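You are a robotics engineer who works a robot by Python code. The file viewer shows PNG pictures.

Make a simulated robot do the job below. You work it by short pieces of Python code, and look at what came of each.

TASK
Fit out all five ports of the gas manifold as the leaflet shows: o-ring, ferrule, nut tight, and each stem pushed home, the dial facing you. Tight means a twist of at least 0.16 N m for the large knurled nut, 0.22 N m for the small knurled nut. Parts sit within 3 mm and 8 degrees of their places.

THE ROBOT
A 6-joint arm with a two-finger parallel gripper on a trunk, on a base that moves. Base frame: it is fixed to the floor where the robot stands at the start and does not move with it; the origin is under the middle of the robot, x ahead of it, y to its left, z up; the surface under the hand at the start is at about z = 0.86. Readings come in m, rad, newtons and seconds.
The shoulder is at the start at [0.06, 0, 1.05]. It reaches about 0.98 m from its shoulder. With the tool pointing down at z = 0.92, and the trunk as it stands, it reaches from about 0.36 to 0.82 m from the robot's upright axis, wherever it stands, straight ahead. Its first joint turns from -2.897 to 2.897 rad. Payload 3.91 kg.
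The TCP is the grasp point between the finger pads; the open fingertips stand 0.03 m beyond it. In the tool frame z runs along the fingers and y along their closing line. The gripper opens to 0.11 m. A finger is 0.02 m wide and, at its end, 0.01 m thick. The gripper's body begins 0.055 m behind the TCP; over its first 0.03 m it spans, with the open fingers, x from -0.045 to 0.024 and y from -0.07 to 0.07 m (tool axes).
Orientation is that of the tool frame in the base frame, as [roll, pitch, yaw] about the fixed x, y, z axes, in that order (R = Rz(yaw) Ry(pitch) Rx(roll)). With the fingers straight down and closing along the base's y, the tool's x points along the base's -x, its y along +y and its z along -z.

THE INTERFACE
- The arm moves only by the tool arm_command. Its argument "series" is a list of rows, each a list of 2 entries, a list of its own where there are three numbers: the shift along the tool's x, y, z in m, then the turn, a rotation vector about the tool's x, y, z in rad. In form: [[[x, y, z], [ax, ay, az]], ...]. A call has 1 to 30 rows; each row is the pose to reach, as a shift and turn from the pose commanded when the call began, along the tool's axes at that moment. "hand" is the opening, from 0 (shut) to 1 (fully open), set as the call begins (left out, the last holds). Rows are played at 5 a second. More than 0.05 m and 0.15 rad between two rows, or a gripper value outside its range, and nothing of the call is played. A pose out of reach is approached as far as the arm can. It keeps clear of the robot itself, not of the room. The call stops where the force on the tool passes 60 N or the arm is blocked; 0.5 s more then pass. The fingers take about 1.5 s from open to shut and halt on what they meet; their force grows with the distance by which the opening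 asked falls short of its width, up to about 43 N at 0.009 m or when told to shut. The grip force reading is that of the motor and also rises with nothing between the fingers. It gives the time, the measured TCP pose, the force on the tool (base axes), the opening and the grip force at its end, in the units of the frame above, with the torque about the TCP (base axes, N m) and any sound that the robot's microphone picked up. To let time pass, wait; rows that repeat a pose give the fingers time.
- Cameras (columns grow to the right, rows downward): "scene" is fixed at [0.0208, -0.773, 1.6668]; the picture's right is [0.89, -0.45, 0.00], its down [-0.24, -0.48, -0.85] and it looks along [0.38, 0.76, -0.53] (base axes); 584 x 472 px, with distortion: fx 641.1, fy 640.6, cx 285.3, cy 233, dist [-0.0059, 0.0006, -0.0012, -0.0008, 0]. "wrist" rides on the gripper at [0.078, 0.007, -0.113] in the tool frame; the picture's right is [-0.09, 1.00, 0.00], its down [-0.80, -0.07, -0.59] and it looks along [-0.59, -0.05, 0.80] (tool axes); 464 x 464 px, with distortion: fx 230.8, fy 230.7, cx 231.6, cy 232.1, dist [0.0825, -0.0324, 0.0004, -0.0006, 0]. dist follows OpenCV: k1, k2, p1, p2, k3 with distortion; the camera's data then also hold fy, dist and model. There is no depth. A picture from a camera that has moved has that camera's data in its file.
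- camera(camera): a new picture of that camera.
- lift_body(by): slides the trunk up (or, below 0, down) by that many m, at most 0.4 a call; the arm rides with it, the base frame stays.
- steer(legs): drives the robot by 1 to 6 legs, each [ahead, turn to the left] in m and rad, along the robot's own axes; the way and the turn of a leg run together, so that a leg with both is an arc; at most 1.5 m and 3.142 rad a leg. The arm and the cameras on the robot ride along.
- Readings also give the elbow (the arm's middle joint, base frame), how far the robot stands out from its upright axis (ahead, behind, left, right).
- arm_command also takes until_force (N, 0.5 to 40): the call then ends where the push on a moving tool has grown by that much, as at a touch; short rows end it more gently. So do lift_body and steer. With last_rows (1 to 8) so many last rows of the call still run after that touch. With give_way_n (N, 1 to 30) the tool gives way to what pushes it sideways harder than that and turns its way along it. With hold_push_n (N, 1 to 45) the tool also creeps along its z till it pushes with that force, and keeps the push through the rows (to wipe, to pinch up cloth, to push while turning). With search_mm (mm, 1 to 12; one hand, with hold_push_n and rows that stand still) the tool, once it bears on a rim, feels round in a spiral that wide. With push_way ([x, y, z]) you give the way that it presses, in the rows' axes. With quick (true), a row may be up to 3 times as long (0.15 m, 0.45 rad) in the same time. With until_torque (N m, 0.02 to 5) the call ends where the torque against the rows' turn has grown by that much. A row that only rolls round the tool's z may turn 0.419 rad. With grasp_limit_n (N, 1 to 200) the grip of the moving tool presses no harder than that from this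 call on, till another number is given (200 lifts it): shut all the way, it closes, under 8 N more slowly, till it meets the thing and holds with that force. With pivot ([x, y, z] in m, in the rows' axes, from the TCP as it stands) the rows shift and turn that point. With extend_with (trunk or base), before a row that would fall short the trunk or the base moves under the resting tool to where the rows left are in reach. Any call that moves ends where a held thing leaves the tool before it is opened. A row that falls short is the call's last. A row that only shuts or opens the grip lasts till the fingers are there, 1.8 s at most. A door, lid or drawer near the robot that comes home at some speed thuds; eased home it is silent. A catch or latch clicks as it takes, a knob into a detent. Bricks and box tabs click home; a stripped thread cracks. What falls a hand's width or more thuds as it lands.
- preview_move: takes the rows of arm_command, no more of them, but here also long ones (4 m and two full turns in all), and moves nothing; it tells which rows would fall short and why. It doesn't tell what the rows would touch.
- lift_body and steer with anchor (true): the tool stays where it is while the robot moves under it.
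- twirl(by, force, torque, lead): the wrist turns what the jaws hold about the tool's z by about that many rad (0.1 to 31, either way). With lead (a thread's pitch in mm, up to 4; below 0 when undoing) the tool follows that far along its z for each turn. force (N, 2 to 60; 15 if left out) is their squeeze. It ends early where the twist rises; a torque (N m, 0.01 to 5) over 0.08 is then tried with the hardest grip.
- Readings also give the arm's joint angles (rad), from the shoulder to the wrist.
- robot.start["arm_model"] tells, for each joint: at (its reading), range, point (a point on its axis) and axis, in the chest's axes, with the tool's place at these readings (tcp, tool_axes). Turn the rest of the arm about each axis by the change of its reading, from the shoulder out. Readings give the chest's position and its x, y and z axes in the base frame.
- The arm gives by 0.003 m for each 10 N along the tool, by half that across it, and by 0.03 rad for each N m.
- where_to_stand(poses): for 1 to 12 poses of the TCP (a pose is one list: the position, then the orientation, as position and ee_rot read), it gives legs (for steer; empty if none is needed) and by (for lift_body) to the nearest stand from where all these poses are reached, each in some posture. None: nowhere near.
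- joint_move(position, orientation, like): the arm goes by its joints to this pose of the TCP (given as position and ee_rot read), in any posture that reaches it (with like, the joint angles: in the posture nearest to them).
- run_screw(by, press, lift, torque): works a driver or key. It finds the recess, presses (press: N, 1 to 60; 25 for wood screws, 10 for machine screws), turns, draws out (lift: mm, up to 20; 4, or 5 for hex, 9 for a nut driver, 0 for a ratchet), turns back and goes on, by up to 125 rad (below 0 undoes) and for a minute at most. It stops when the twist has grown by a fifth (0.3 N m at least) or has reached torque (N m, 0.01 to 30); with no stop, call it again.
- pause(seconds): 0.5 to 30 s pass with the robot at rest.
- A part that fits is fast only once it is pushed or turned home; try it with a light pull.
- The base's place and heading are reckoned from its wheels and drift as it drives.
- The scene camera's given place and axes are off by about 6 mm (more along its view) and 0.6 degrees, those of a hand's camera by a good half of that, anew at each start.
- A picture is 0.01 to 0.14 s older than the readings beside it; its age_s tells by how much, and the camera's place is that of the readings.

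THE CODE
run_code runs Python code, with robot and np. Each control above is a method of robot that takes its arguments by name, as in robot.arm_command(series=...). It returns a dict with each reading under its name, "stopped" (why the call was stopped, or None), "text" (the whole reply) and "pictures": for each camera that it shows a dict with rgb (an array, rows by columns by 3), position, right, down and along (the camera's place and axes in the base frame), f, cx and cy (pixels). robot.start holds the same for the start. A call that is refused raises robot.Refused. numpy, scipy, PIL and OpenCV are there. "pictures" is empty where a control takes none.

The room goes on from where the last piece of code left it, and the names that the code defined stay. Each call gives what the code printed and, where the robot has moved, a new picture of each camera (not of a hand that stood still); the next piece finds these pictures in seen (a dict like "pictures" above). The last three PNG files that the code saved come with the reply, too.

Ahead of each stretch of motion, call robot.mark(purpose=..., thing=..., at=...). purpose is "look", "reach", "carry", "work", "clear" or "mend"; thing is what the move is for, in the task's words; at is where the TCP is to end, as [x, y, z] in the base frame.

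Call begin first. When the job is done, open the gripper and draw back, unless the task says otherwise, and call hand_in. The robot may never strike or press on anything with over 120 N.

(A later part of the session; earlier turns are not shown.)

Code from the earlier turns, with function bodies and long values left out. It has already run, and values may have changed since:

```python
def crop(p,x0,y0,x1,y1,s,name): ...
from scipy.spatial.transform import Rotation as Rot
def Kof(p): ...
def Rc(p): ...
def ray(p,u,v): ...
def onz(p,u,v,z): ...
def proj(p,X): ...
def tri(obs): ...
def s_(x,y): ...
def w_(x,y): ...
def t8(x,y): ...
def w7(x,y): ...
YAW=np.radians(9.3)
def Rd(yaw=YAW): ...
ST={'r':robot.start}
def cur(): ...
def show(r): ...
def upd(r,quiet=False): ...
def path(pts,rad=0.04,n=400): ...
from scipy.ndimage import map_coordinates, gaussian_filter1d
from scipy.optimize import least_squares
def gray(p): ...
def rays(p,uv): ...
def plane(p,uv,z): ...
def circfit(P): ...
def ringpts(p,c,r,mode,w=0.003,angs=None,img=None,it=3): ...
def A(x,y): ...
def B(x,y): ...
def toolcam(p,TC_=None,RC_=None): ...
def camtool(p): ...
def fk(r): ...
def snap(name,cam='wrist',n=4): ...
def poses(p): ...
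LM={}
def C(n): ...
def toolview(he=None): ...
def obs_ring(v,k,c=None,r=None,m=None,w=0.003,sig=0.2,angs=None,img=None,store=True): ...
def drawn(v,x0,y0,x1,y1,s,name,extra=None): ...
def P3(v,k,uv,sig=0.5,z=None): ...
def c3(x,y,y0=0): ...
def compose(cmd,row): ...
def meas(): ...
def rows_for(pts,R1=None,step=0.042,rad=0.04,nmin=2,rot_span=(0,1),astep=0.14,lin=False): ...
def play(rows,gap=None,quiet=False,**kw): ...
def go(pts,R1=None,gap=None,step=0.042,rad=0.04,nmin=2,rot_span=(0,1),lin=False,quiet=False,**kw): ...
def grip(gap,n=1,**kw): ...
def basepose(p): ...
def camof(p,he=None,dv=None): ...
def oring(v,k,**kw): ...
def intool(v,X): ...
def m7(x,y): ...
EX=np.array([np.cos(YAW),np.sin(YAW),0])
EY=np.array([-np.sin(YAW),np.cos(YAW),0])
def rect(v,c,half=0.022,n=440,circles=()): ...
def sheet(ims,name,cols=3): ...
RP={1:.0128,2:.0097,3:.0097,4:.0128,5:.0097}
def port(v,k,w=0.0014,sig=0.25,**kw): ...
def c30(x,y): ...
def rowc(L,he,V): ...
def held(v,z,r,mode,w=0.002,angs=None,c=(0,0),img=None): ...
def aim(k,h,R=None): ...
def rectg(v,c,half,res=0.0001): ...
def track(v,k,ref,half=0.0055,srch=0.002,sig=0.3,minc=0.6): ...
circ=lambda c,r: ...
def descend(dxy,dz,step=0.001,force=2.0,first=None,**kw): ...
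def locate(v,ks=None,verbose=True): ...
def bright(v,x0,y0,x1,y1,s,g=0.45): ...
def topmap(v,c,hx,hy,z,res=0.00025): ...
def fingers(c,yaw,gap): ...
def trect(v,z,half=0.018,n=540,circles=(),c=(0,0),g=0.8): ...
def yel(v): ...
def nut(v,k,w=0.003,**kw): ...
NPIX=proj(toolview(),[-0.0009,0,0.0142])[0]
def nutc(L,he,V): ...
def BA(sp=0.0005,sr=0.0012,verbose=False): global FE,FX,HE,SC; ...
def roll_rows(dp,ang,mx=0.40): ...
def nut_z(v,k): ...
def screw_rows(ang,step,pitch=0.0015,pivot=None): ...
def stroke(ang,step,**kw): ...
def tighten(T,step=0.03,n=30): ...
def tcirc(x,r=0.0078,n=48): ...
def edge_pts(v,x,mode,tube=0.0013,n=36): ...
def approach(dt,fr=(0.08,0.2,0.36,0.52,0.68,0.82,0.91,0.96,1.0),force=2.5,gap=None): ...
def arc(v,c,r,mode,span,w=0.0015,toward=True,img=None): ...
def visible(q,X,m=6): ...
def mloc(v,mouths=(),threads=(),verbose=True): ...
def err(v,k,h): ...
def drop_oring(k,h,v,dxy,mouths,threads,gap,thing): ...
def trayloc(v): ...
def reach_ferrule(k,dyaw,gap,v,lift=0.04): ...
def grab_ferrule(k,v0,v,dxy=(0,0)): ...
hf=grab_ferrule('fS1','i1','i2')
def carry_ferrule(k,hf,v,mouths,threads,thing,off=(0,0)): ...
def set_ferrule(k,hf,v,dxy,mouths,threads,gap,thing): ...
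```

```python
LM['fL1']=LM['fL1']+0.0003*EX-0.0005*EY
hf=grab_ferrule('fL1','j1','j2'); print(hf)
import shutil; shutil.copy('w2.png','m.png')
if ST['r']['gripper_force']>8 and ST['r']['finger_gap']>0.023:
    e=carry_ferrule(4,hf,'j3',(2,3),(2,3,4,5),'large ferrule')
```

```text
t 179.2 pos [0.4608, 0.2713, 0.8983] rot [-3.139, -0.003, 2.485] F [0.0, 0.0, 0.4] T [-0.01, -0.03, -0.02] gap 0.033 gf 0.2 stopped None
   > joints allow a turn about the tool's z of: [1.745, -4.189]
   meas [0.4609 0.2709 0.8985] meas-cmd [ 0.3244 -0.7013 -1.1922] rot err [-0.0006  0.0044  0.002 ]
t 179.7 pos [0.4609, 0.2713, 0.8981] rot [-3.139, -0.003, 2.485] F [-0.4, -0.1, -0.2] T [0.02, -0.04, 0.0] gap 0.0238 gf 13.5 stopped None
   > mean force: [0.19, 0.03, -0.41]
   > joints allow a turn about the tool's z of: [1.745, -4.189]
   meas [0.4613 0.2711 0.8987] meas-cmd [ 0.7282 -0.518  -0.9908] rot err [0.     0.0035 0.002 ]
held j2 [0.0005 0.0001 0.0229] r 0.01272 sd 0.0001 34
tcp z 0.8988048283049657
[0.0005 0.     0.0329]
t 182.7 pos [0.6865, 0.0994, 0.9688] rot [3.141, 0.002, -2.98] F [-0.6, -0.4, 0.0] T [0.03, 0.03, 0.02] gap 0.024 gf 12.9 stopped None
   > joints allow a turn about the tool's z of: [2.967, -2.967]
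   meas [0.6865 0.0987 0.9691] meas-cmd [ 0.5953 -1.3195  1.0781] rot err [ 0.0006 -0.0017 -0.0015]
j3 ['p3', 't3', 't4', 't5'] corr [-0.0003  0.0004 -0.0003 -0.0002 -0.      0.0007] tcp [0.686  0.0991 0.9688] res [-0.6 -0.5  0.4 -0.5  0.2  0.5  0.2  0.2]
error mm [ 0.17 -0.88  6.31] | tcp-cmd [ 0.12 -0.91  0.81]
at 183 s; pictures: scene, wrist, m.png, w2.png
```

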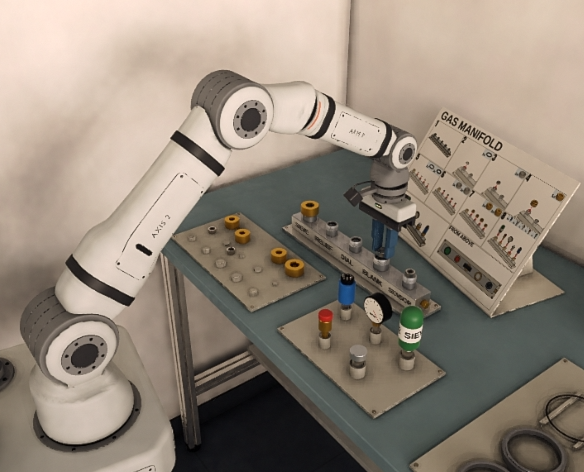

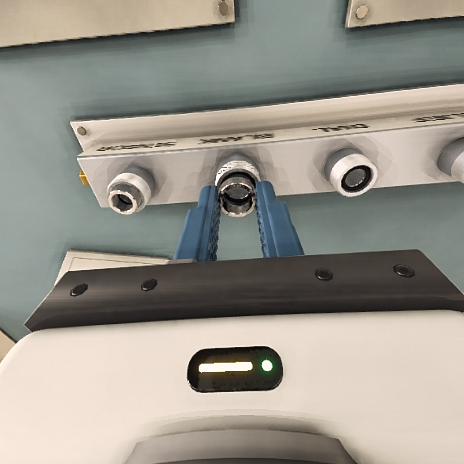

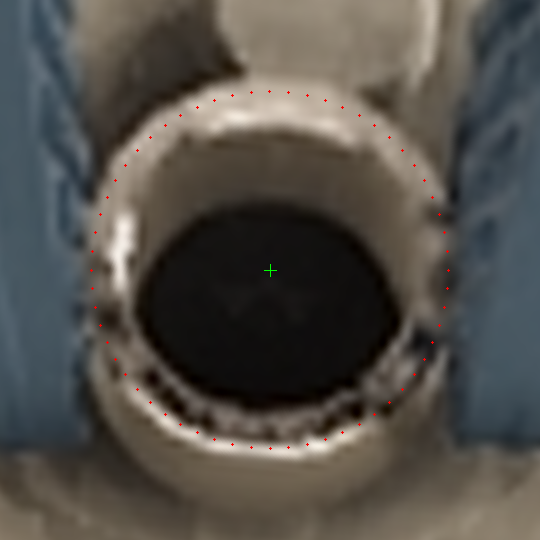

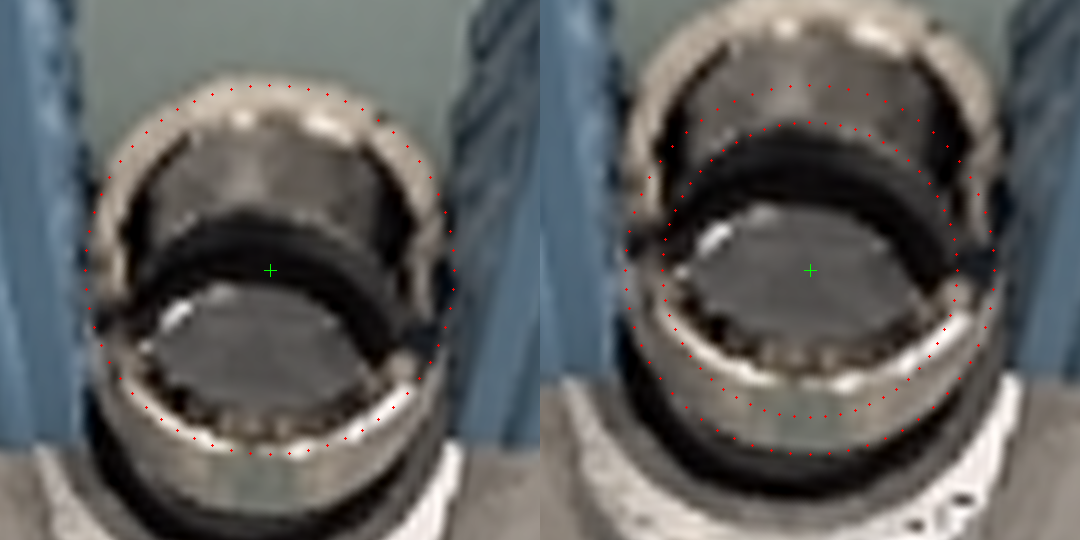

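```python
set_ferrule(4,hf,'j4',[-0.0001,0.0005],(2,3),(2,3,4,5),0.034,'large ferrule')
```

```text
t 184.8 pos [0.6858, 0.1012, 0.9606] rot [3.141, 0.002, -2.98] F [-0.3, 1.0, 1.1] T [0.01, 0.06, 0.0] gap 0.024 gf 12.9 stopped stopped in row 8: the force on the tool changed by as much as was asked; the commanded pose now lies on the row's line, as far along as the tool got
   > joints allow a turn about the tool's z of: [2.967, -2.967]
   > stopped in row 8: the force on the tool changed by as much as was asked; the commanded pose now lies on the row's line, as far along as the tool got
   meas [0.6858 0.1002 0.9609] meas-cmd [0. 0. 0.] rot err [ 0.0005 -0.0007 -0.001 ]
j4 ['p3', 't3', 't4', 't5'] corr [ 0.0003 -0.0002  0.0002 -0.0002 -0.0001  0.0004] tcp [0.686  0.1002 0.9613] res [-0.4 -0.3  0.3 -0.4 -0.1  1.  -0.1 -0.1]
error mm [ 0.13  0.15 -1.23] | tcp-cmd [ 0.21 -0.37  0.35]
t 185.7 pos [0.686, 0.1012, 0.9602] rot [3.141, 0.002, -2.98] F [-0.9, -0.4, -0.1] T [0.01, -0.02, 0.01] gap 0.0339 gf 0.1 stopped None
   > mean force: [-0.08, 0.02, 0.5]
   > joints allow a turn about the tool's z of: [2.967, -2.967]
   meas [0.6863 0.1003 0.961 ] meas-cmd [ 0.5027 -0.2684  0.1036] rot err [ 0.0006 -0.0017 -0.001 ]
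at 186 s; pictures: scene, wrist, w.png
```

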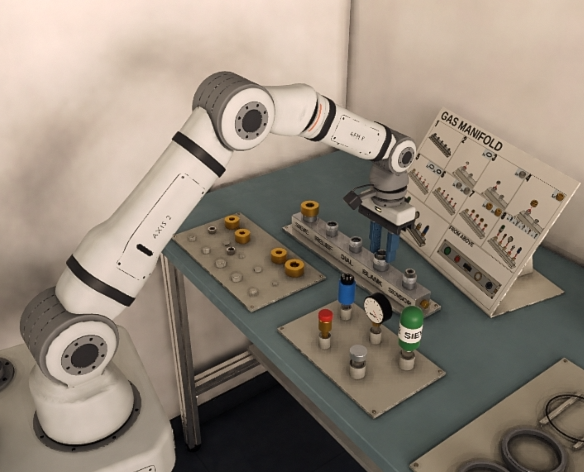

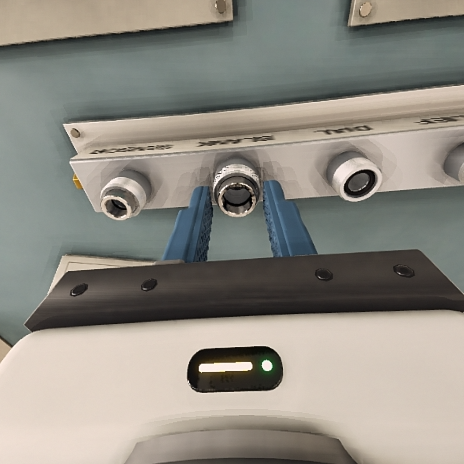

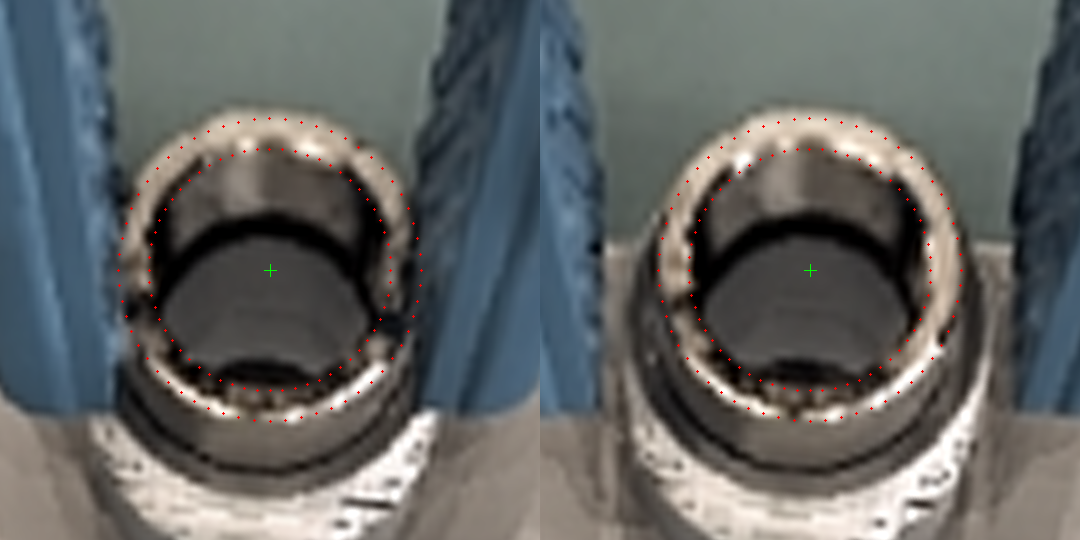

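```python
ST['cmd']=(ST['cmd'][0]+[0.0001,-0.0003,0.0],ST['cmd'][1])
reach_ferrule('fS2',-28,0.026,'k1')
```

```text
t 188.8 pos [0.4514, 0.3433, 0.9156] rot [3.14, 0.005, 2.812] F [-0.7, -0.4, -1.5] T [-0.01, 0.0, 0.03] gap 0.0263 gf 0.1 stopped None
   > joints allow a turn about the tool's z of: [1.92, -4.014]
   meas [0.4511 0.3431 0.9161] meas-cmd [ 0.2755 -0.5885  0.085 ] rot err [ 0.0004 -0.0046 -0.0038]
in tool [0.0001 0.0003 0.0399]
at 189 s; pictures: scene, wrist, w.png
```

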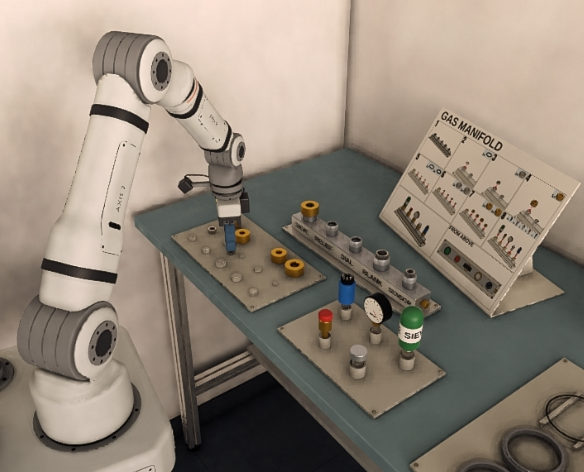

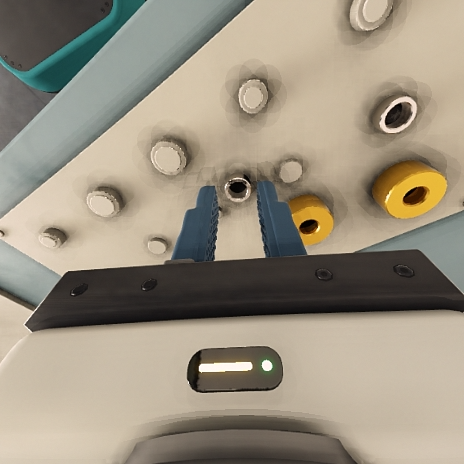

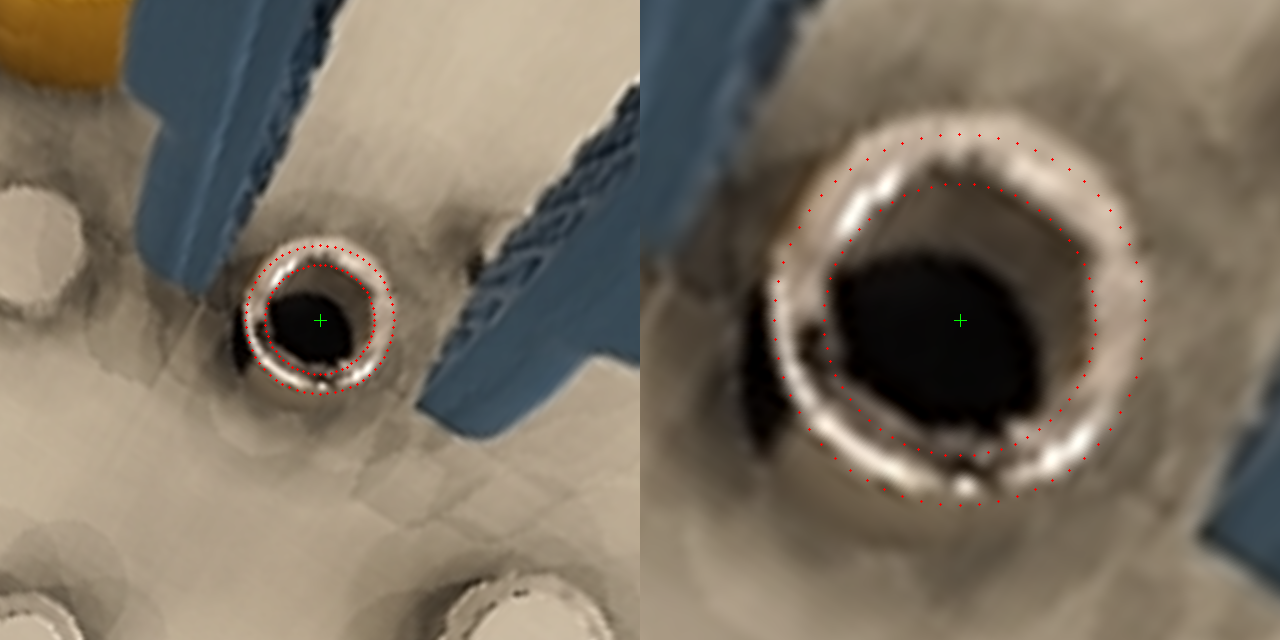

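```python
LM['fS2']=LM['fS2']+0.0007*EX
hf=grab_ferrule('fS2','k1','k2'); print(hf); shutil.copy('w2.png','m.png')
if ST['r']['gripper_force']>8 and ST['r']['finger_gap']>0.017:
    e=carry_ferrule(3,hf,'k3',(2,),(2,3,4,5),'small ferrule')
```

```text
t 190.1 pos [0.4523, 0.344, 0.9003] rot [3.14, 0.005, 2.812] F [0.1, 0.5, -0.7] T [0.02, 0.02, 0.02] gap 0.0263 gf 0.1 stopped None
   > joints allow a turn about the tool's z of: [1.92, -4.014]
   meas [0.4516 0.3435 0.8999] meas-cmd [ 0.2948 -0.4676 -0.2752] rot err [-0.0002 -0.0038 -0.0028]
t 190.7 pos [0.4524, 0.344, 0.9] rot [3.14, 0.005, 2.812] F [0.0, 0.3, -0.6] T [-0.01, 0.03, 0.01] gap 0.0183 gf 14.0 stopped None
   > mean force: [0.01, 0.12, -0.33]
   > joints allow a turn about the tool's z of: [1.92, -4.014]
   meas [0.4518 0.3436 0.8999] meas-cmd [ 0.5184 -0.3144 -0.2911] rot err [ 0.0001 -0.0042 -0.0028]
held k2 [-0.0001  0.0001  0.0239] r 0.00959 sd 0.00027 34
tcp z 0.8997771448940142
[-0.0001  0.      0.0339]
t 193.7 pos [0.6726, 0.1787, 0.9688] rot [3.142, -0.002, -2.981] F [0.2, -0.2, 0.0] T [0.03, -0.01, 0.0] gap 0.0183 gf 13.2 stopped None
   > joints allow a turn about the tool's z of: [2.793, -3.142]
   meas [0.6729 0.1779 0.9695] meas-cmd [ 0.0022 -1.118   0.5265] rot err [-0.0004  0.0012 -0.0025]
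k3 ['p2', 't2', 't3', 't4', 't5'] corr [-0.0001  0.0003  0.0002  0.     -0.      0.0008] tcp [0.6728 0.1782 0.9699] res [-0.3 -0.4  0.5 -0.2  0.3  0.1 -0.8  0.4  0.4  0.1]
error mm [-0.19 -0.84  6.48] | tcp-cmd [-0.15 -0.86  0.98]
at 194 s; pictures: scene, wrist, m.png, w2.png
```

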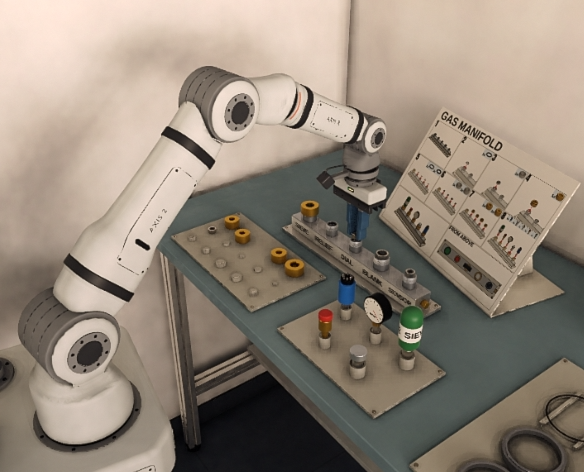

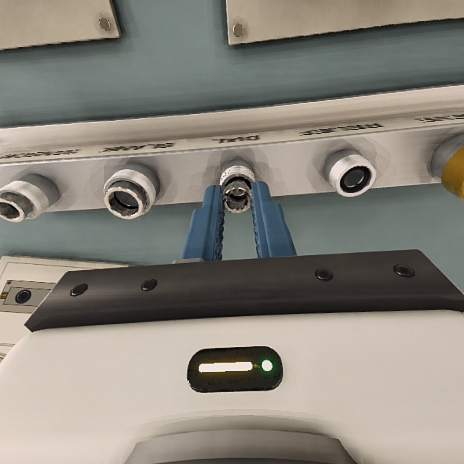

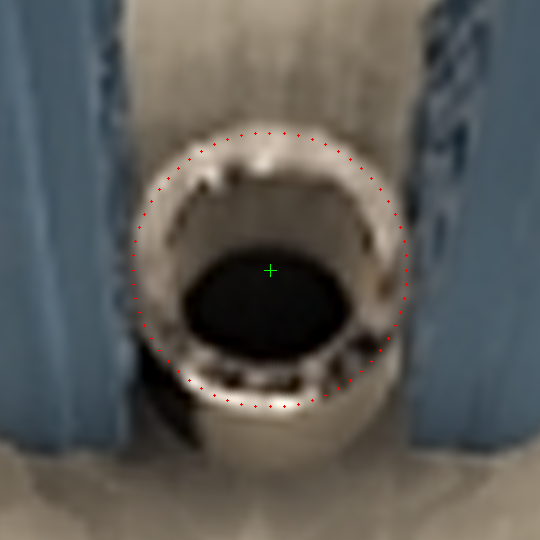

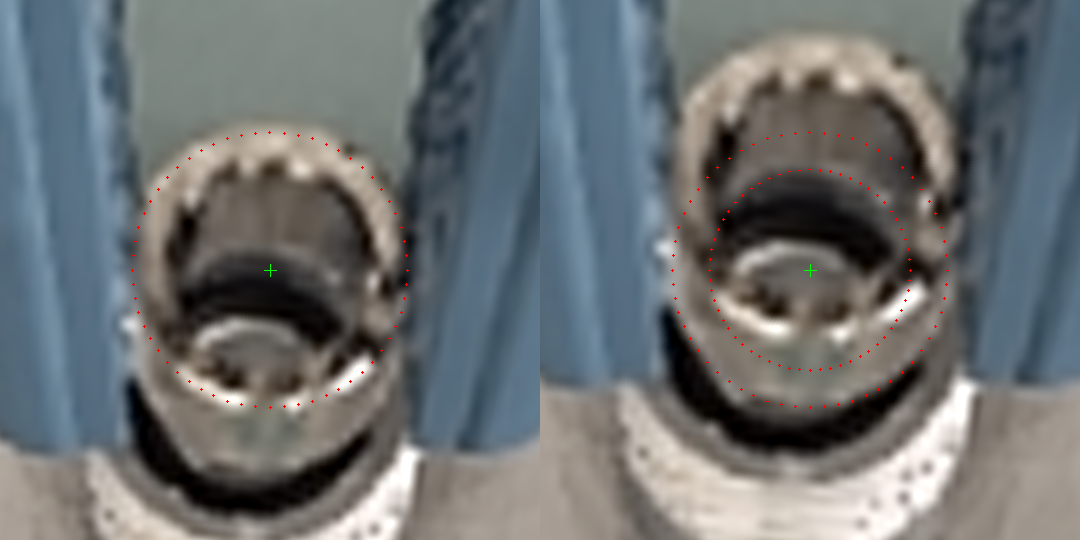

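```python
set_ferrule(3,hf,'k4',[0.0001,0.0004],(2,),(2,3,4,5),0.028,'small ferrule')
```

```text
t 195.8 pos [0.673, 0.1795, 0.9621] rot [3.142, -0.002, -2.981] F [0.2, -0.6, 1.8] T [0.01, 0.0, 0.02] gap 0.0183 gf 13.3 stopped stopped in row 8: the force on the tool changed by as much as was asked; the commanded pose now lies on the row's line, as far along as the tool got
   > joints allow a turn about the tool's z of: [2.793, -3.142]
   > stopped in row 8: the force on the tool changed by as much as was asked; the commanded pose now lies on the row's line, as far along as the tool got
   meas [0.6732 0.1787 0.9622] meas-cmd [0. 0. 0.] rot err [-0.0005  0.0017 -0.002 ]
k4 ['p2', 't2', 't3', 't4', 't5'] corr [-0.0003  0.0007 -0.0004  0.0005  0.0001  0.0004] tcp [0.6728 0.1791 0.962 ] res [-0.4 -0.2  0.4  0.   0.7 -0.2 -1.   0.2  0.6 -0.1]
error mm [-0.21  0.1  -1.43] | tcp-cmd [-0.24 -0.32 -0.22]
t 196.3 pos [0.6732, 0.1795, 0.9617] rot [3.142, -0.002, -2.981] F [0.5, 0.0, 0.7] T [-0.01, 0.01, 0.02] gap 0.0282 gf 0.0 stopped None
   > mean force: [0.15, 0.24, 0.63]
   > joints allow a turn about the tool's z of: [2.793, -3.142]
   meas [0.6733 0.1787 0.962 ] meas-cmd [ 0.3095 -0.7542 -0.2336] rot err [-0.0005  0.0017 -0.002 ]
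at 196 s; pictures: scene, wrist, w.png
```

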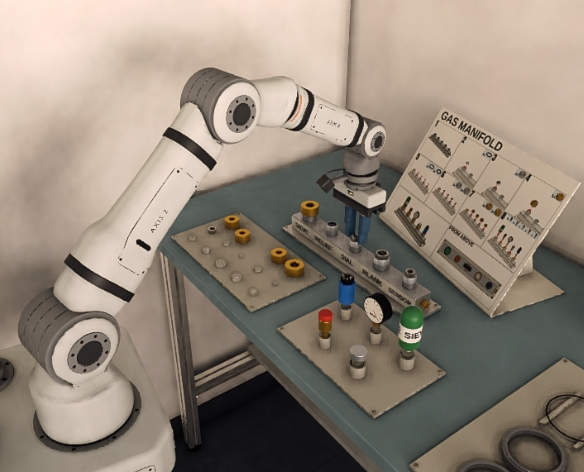

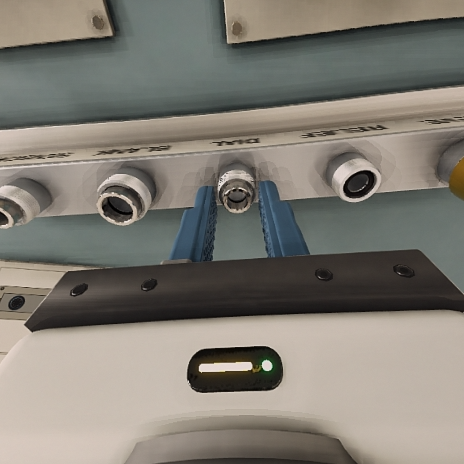

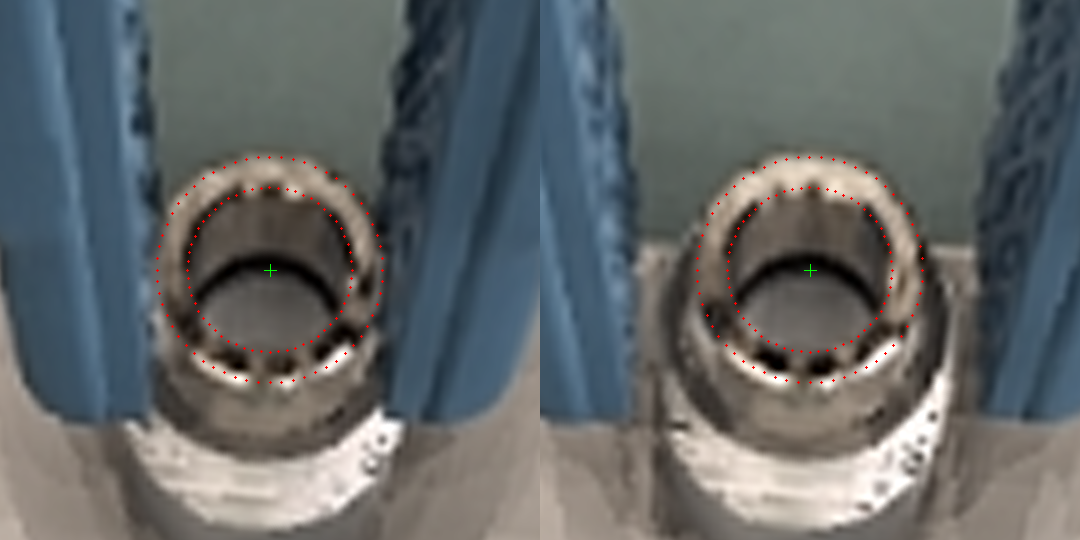

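```python
ST['cmd']=(ST['cmd'][0]+[0.0,-0.0003,0.0],ST['cmd'][1])
reach_ferrule('fS3',0,0.027,'l1')
```

```text
t 199.5 pos [0.4466, 0.4456, 0.9156] rot [3.142, -0.004, -2.981] F [0.4, 0.7, -0.6] T [0.04, 0.0, 0.01] gap 0.0271 gf 0.0 stopped None
   > joints allow a turn about the tool's z of: [2.269, -3.665]
   meas [0.4463 0.4451 0.9155] meas-cmd [ 0.0426 -0.4203 -0.5337] rot err [-0.0017  0.004  -0.0022]
in tool [-0.0003  0.0002  0.0397]
at 200 s; pictures: scene, wrist, w.png
```

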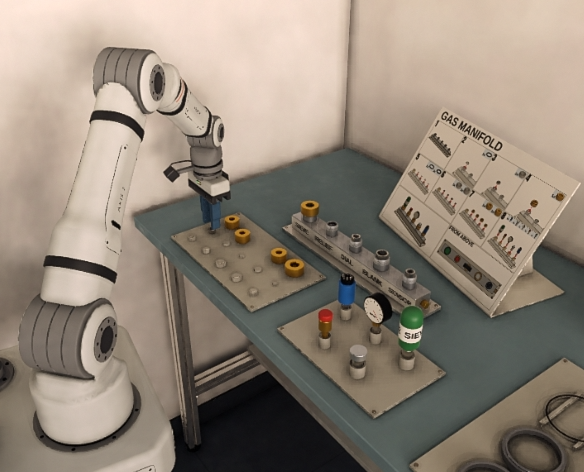

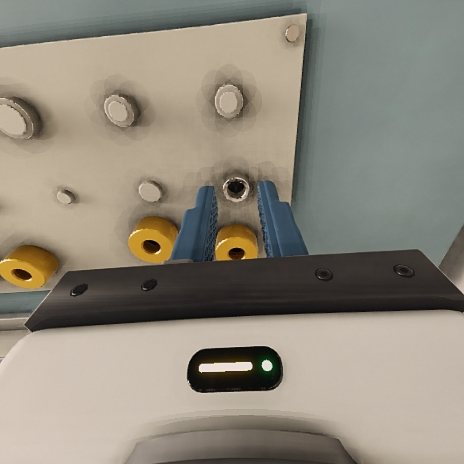

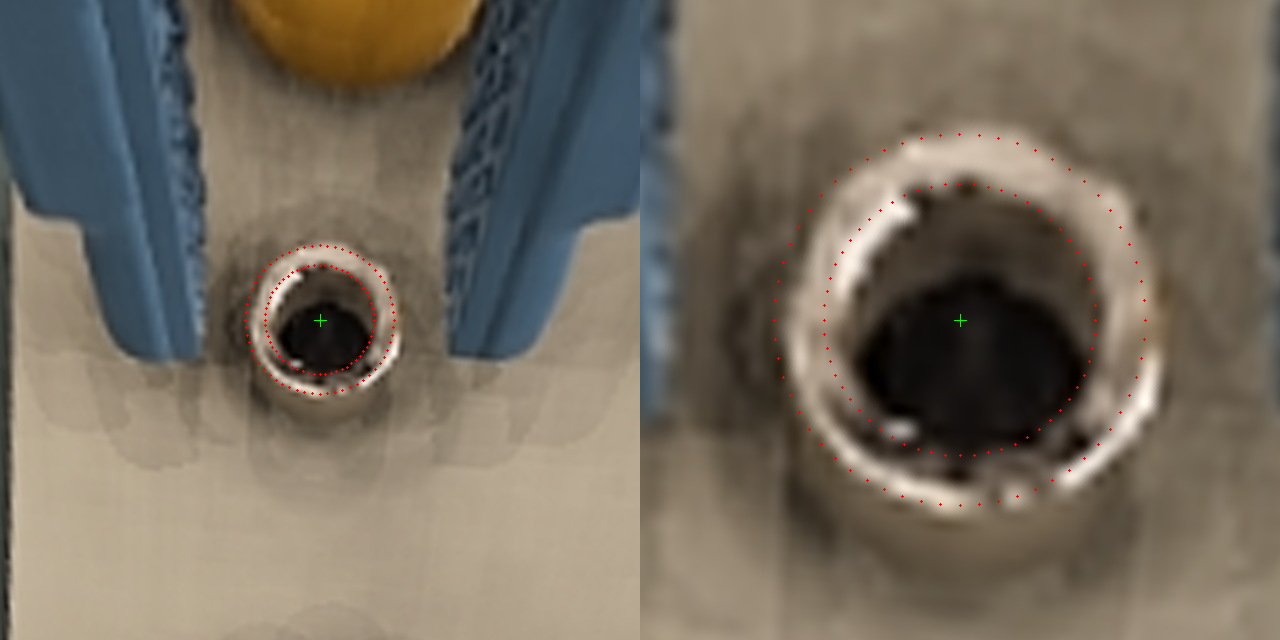

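```python
LM['fS3']=LM['fS3']-0.0006*EY
hf=grab_ferrule('fS3','l1','l2'); print(hf); shutil.copy('w2.png','m.png')
if ST['r']['gripper_force']>8 and ST['r']['finger_gap']>0.017:
    e=carry_ferrule(2,hf,'l3',(),(2,3,4),'small ferrule')
```

```text
t 200.6 pos [0.4462, 0.4468, 0.8995] rot [3.142, -0.002, -2.981] F [0.1, -0.5, -0.4] T [0.0, -0.01, 0.02] gap 0.0271 gf 0.1 stopped None
   > joints allow a turn about the tool's z of: [2.269, -3.665]
   meas [0.4464 0.446  0.9002] meas-cmd [-0.0099  0.7512 -0.4051] rot err [-0.0004  0.002  -0.0017]
t 201.5 pos [0.4463, 0.4469, 0.8991] rot [3.142, -0.002, -2.981] F [-0.3, -0.1, 0.2] T [-0.01, -0.02, 0.01] gap 0.0183 gf 17.0 stopped None
   > mean force: [-0.2, 0.05, 0.15]
   > joints allow a turn about the tool's z of: [2.269, -3.665]
   meas [0.4464 0.4459 0.8994] meas-cmd [-0.0581  0.6378 -1.1951] rot err [-0.0012  0.0027 -0.0017]
held l2 [ 0.0003 -0.      0.0238] r 0.00979 sd 0.00026 34
tcp z 0.8996679292005152
[0.0003 0.     0.0338]
t 204.6 pos [0.6604, 0.2578, 0.9693] rot [3.142, -0.002, -2.981] F [0.2, -0.1, -0.2] T [0.01, -0.01, -0.05] gap 0.0182 gf 16.5 stopped None
   > joints allow a turn about the tool's z of: [2.618, -3.142]
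   meas [0.6607 0.2578 0.969 ] meas-cmd [-0.233  -0.3632  0.1469] rot err [-0.0004  0.0012 -0.0015]
l3 ['t2', 't3', 't4'] corr [-0.     -0.0003 -0.0003  0.0002  0.0001  0.0001] tcp [0.6606 0.2576 0.9683] res [-0.1  0.2 -0.5 -0.4  0.4  0.1]
error mm [-0.39 -0.54  4.93] | tcp-cmd [-0.33 -0.55 -0.57]
at 205 s; pictures: scene, wrist, m.png, w2.png
```

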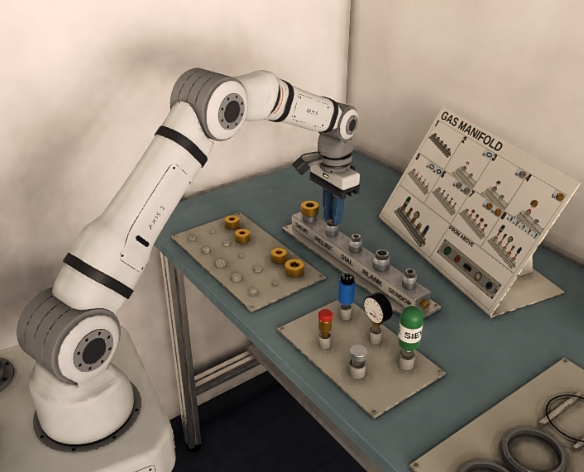

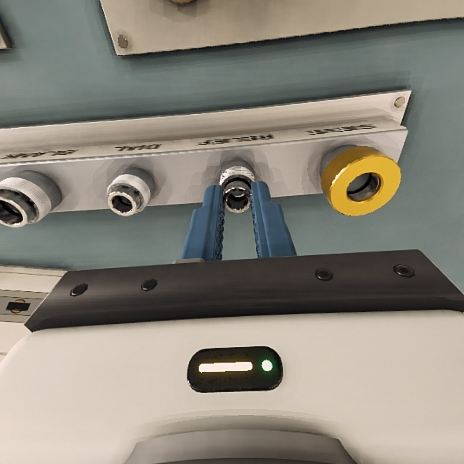

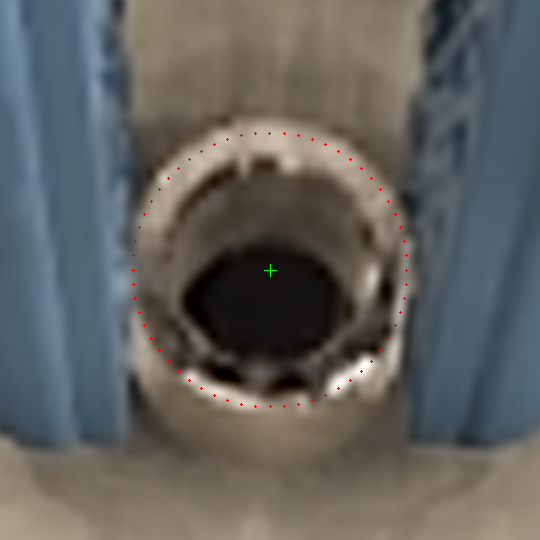

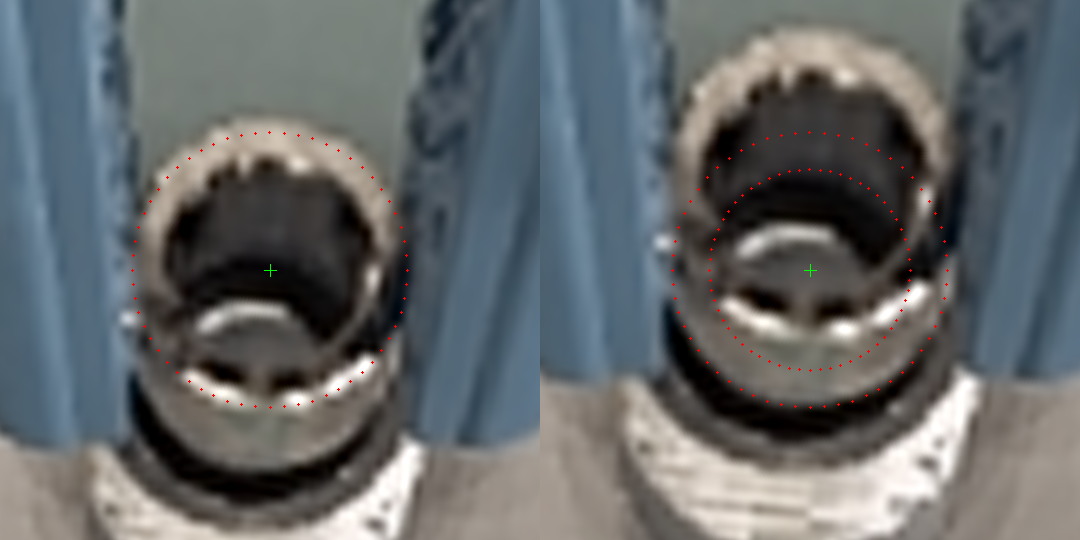

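```python
hf[0]=0.0
set_ferrule(2,hf,'l4',[0.0,0.0002],(),(2,3,4),0.030,'small ferrule')
for k in('n1','n2','n5'): LM[k],_=nut('d1',k,w=0.004,store=False)
LM['n4'],_=nut('d1','n4',w=0.004,store=False,angs=np.r_[np.arange(-170,10,7.5)])
```

```text
t 206.5 pos [0.6615, 0.2583, 0.9624] rot [3.142, -0.004, -2.981] F [0.2, 0.3, 0.9] T [-0.01, 0.0, -0.03] gap 0.0182 gf 16.5 stopped stopped in row 7: the force on the tool changed by as much as was asked; the commanded pose now lies on the row's line, as far along as the tool got
   > joints allow a turn about the tool's z of: [2.618, -3.142]
   > stopped in row 7: the force on the tool changed by as much as was asked; the commanded pose now lies on the row's line, as far along as the tool got
   meas [0.6615 0.2581 0.9623] meas-cmd [0. 0. 0.] rot err [-0.0011  0.0035 -0.0015]
l4 ['t2', 't3', 't4'] corr [-0.0003  0.0002  0.0002  0.0001  0.0001  0.    ] tcp [0.6611 0.2586 0.9624] res [ 0.6 -0.  -0.7 -0.1  0.2  0.1]
error mm [ 0.41  0.53 -1.01] | tcp-cmd [0.18 0.28 0.04]
t 207.0 pos [0.6617, 0.2583, 0.962] rot [3.142, -0.004, -2.981] F [-0.5, -0.5, -1.2] T [0.0, -0.02, 0.04] gap 0.0302 gf 0.0 stopped None
   > mean force: [-0.31, 0.22, 0.07]
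   > joints allow a turn about the tool's z of: [2.618, -3.142]
   meas [0.6619 0.2583 0.9625] meas-cmd [ 1.002  -0.0608  0.1117] rot err [-0.0007  0.0027 -0.0015]
d1 n1 [0.4983 0.4491 0.8855] r 0.01732 sd 0.00054 48
d1 n2 [0.4956 0.3814 0.8855] r 0.01727 sd 0.00052 48
d1 n5 [0.5424 0.2143 0.8855] r 0.02047 sd 0.0003 48
d1 n4 [0.5336 0.2707 0.8855] r 0.01701 sd 0.00053 24
at 207 s; pictures: scene, wrist, w.png
```

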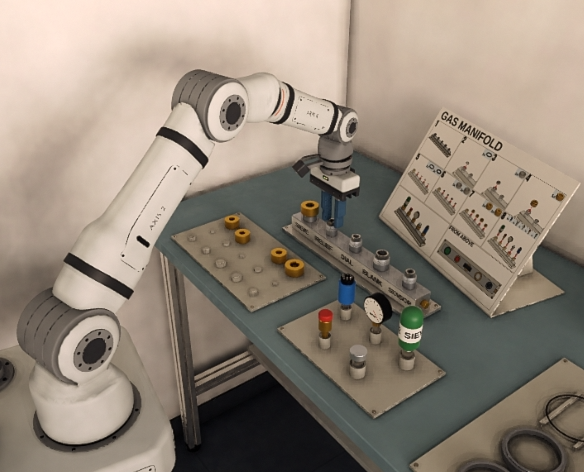

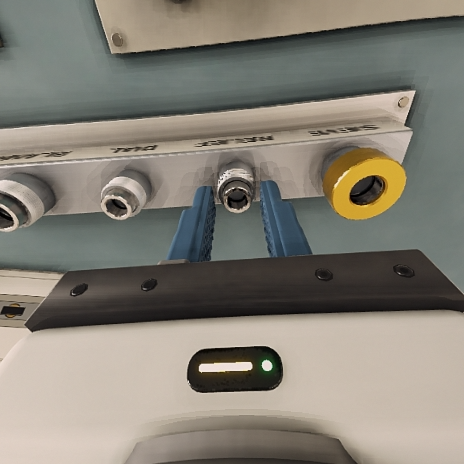

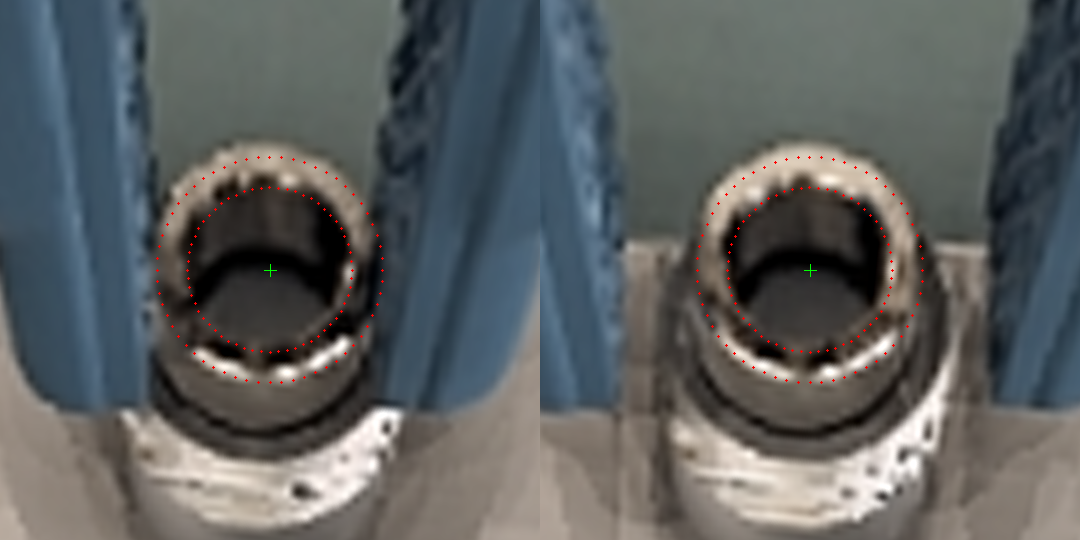

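```python
def far_arc(q,c,R,img,span=64,w=0.003):
    c=np.array(c,float); d=c-q['position']; a0=np.degrees(np.arctan2(d[1],d[0]))
    for it in range(3):
        rr=np.linspace(R-w,R+w,61); uv=[]
        for a in np.radians(a0+np.arange(-span,span+1,4)):
            dd=np.array([np.cos(a),np.sin(a),0]); U=proj(q,c+rr[:,None]*dd)
            val=gaussian_filter1d(map_coordinates(img,[U[:,1],U[:,0]],order=1),3,mode='nearest'); s=-np.gradient(val); i=int(s.argmax())
            if i<2 or i>58: continue
            ww=np.clip(s-0.6*s[i],0,None)*(abs(np.arange(61)-i)<12); uv.append(proj(q,c+(rr*ww).sum()/ww.sum()*dd)[0])
        uv=np.array(uv); P=plane(q,uv,c[2])
        res=least_squares(lambda x: np.linalg.norm(P[:,:2]-x,axis=1)-R,c[:2],loss='soft_l1',f_scale=0.0002); c[:2]=res.x
    return c,np.std(res.fun)
REFF={True:0.0201,False:0.0169}
def nut_in_tool(v,ztool,big,c=(0,0)):
    q=toolview(); c,sd=far_arc(q,[c[0],c[1],ztool],REFF[big],yel(v),span=48); print('nut in tool',v,c,'sd',round(sd,5)); return c
print('check',nut_in_tool('d3',0.0142,True,(-0.002,0)), onz(toolview(),*NPIX,0.0142))
def reach_nut(k,dyaw,v,lift=0.04):
    big=k in('n3','n5'); o=LM[k]+0.0007*EX
    robot.mark(purpose='reach',thing=('large' if big else 'small')+' knurled nut',at=[float(o[0]),float(o[1]),0.9])
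    c=ST['cmd'][0].copy()
    go([c+[0,0,lift],[o[0],o[1],0.99],[o[0],o[1],0.926]],Rd(YAW+np.radians(dyaw)),gap=0.051 if big else 0.045,rad=0.05,rot_span=(0.06,0.9))
    snap(v); q=C(v); n=nut_in_tool(v,q['tt'][2]-0.8855,big)
    sheet([trect(v,n[2],half=0.03,circles=(REFF[big],0.0104 if big else 0.0072),c=n[:2],n=600)],'w.png',1)
    print(ST['r']['joint angles']); return n
ST['cmd']=(ST['cmd'][0]+[0.0002,0.0,0.0],Rot.from_rotvec([0.0,0.001,-0.001]).as_matrix()@ST['cmd'][1])
n=reach_nut('n2',90,'m1')
```

```text
nut in tool d3 [-0.0019  0.0001  0.0142] sd 3e-05
check [-0.0019  0.0001  0.0142] [-0.0021  0.0001  0.0142]
t 211.1 pos [0.4956, 0.3822, 0.9267] rot [-3.137, -0.003, -1.411] F [-0.1, -0.7, 0.5] T [0.03, 0.03, -0.01] gap 0.045 gf 0.1 stopped None
   > joints allow a turn about the tool's z of: [4.014, -1.92]
   meas [0.4962 0.3817 0.9263] meas-cmd [-0.1107  0.23    0.272 ] rot err [-0.002  -0.0043 -0.0032]
nut in tool m1 [-0.0011 -0.0002  0.0403] sd 7e-05
[-0.721, 0.658, 0.0, 1.623, -0.005, 0.859, -1.005]
at 211 s; pictures: scene, wrist, w.png
```

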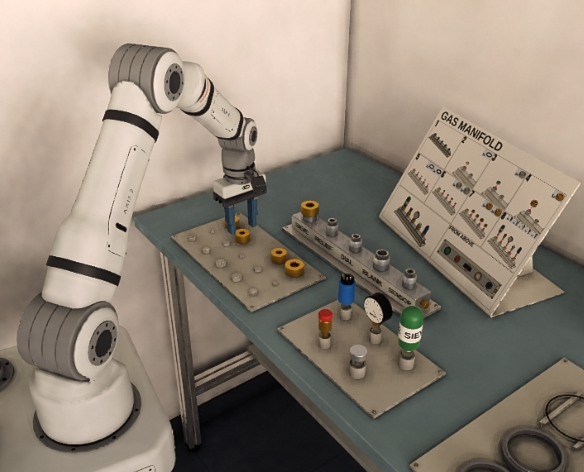

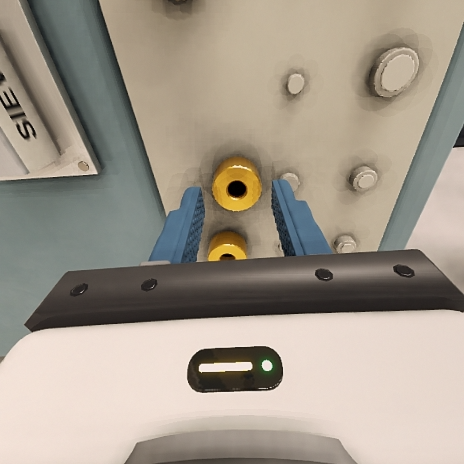

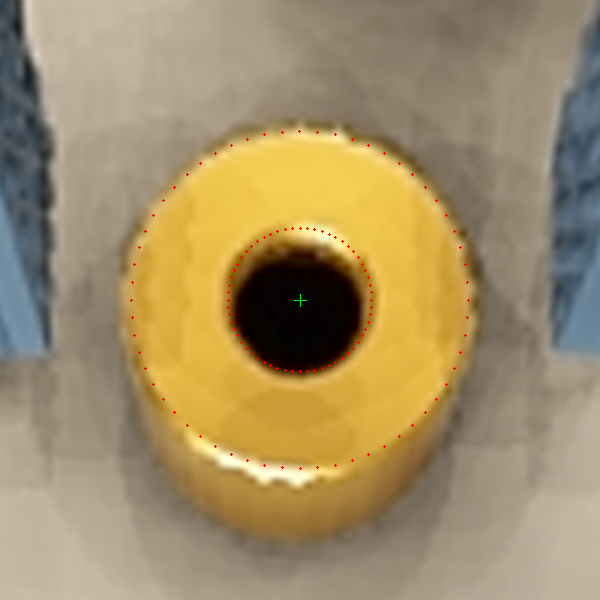

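```python
REFF[False]=0.0172
def grab_nut(v0,v,big):
    q=C(v0); n=nut_in_tool(v0,q['tt'][2]-0.8855,big); e=q['tR']@n; c=ST['cmd'][0].copy()
    go([c[0]+0.8*e[0],c[1]+0.8*e[1],c[2]+0.9-q['tt'][2]],step=0.012)
    snap(v+'o'); r=grip(0.0365 if big else 0.0303); snap(v)
    z=(C(v)['tt'][2]+C(v+'o')['tt'][2])/2; n=nut_in_tool(v,z-0.8855,big)
    sheet([trect(v,n[2],half=0.03,circles=(REFF[big],0.0104 if big else 0.0073),c=n[:2],n=600)],'w.png',1)
    return np.array([n[0],0,z-0.8659])
hn=grab_nut('m1','m2',False); print(hn)
```

```text
nut in tool m1 [-0.0007 -0.0002  0.0403] sd 5e-05
t 212.2 pos [0.4967, 0.3815, 0.8999] rot [-3.138, -0.003, -1.409] F [0.1, -0.4, 2.1] T [0.02, 0.06, 0.01] gap 0.045 gf 0.1 stopped None
   > joints allow a turn about the tool's z of: [4.014, -1.92]
   meas [0.4967 0.3814 0.9   ] meas-cmd [ 0.3235 -0.6199 -0.1567] rot err [-0.0026 -0.0031 -0.0021]
t 213.0 pos [0.4971, 0.3822, 0.8999] rot [-3.14, -0.003, -1.409] F [-1.0, -0.4, 2.0] T [-0.02, 0.06, 0.01] gap 0.0351 gf 21.5 stopped None
   > mean force: [-0.67, -0.02, 1.73]
   > joints allow a turn about the tool's z of: [4.014, -1.92]
   meas [0.4971 0.3821 0.8997] meas-cmd [ 0.6367  0.0776 -0.4934] rot err [-0.0022 -0.0016 -0.0018]
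nut in tool m2 [-0.     -0.      0.0142] sd 7e-05
[-0.      0.      0.0338]
at 213 s; pictures: scene, wrist, w.png
```

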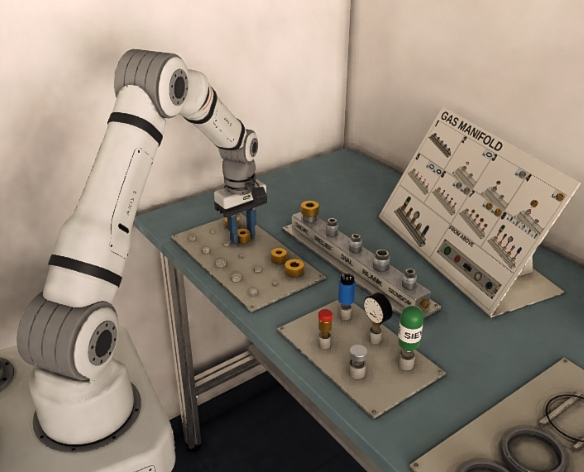

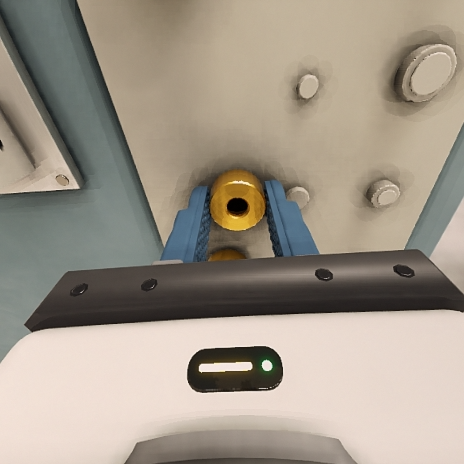

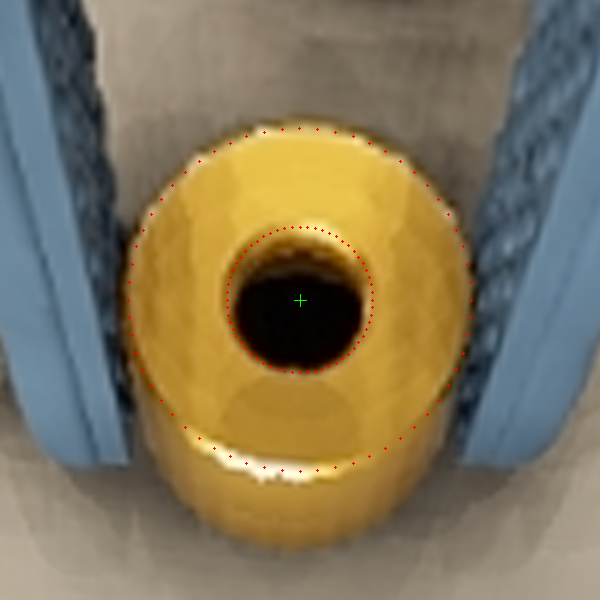

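```python
for v,uv in(('m1',(289,182)),('m2',(298,196))):
    X=onz(C(v),*uv,0.871); print(v,X,intool(v,X))
print(tri([(C('m1'),289,182),(C('m2'),298,196),(C('d1'),329,100)]))
sheet([bright(v,240,150,330,240,7,0.8) for v in('m2o','m2')],'w.png',2)
```

```text
m1 [0.456  0.3799 0.871 ] [-0.0051  0.0399  0.0547]
m2 [0.456  0.3785 0.871 ] [-0.0032  0.0408  0.0285]
(array([0.4557, 0.3805, 0.8697]), [0.0001, 0.0013, 0.0013])
at 213 s; pictures: w.png
```

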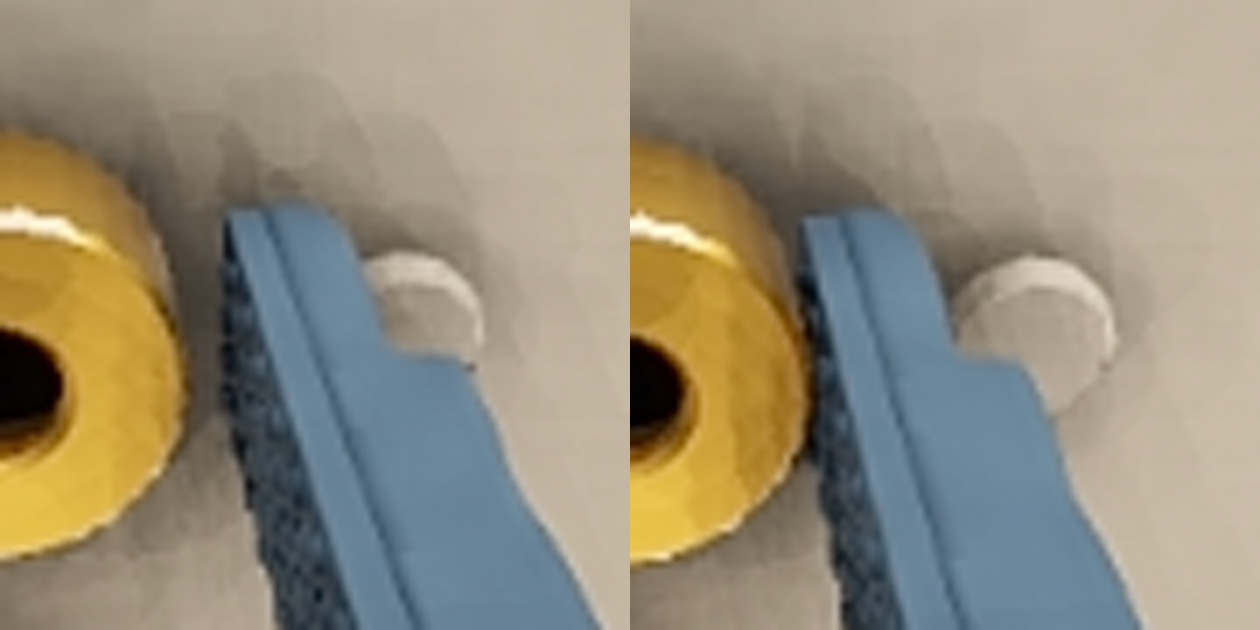

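```python
def yaw_for(k,j7): P=LM['p%d'%k]; return np.arctan2(P[1]+0.0009,P[0]-0.06)-j7
def carry_nut(k,hn,v,threads,big):
    R=Rd(yaw_for(k,-2.86)); t=aim(k,hn,R)
    robot.mark(purpose='carry',thing=('large' if big else 'small')+' knurled nut',at=[float(t[0]),float(t[1]),float(t[2]-0.003)])
    c=ST['cmd'][0].copy()
    go([c+[0,0,0.11],[t[0],t[1],1.02],[t[0],t[1],t[2]+0.015]],R,rad=0.05,rot_span=(0.08,0.92))
    print(ST['r']['joint angles'])
    snap(v); mloc(v,(),threads); e=err(v,k,hn)
    drawn(v,0,100,464,260,3,'w.png'); return e
e=carry_nut(2,hn,'m3',(2,3,4),False)
```

```text
t 216.9 pos [0.66, 0.2586, 0.978] rot [3.141, 0.0, 0.129] F [0.0, 0.1, -1.5] T [-0.01, -0.02, 0.0] gap 0.0351 gf 21.9 stopped None
   > joints allow a turn about the tool's z of: [5.76, 0.0]
   meas [0.6602 0.258  0.9781] meas-cmd [-0.4477 -0.1004 -0.3137] rot err [-0.0012 -0.0012  0.0039]
[-0.408, 0.764, 0.0, 1.264, -0.003, 1.112, -2.862]
m3 ['t2', 't3', 't4'] corr [-0.      0.0004  0.0004 -0.0006 -0.0001 -0.0012] tcp [0.6603 0.2581 0.9782] res [-0.6 -1.1  0.1  0.1  0.3  1. ]
error mm [-0.29 -0.1  14.81] | tcp-cmd [-0.35 -0.02 -0.19]
at 217 s; pictures: scene, wrist, w.png
```

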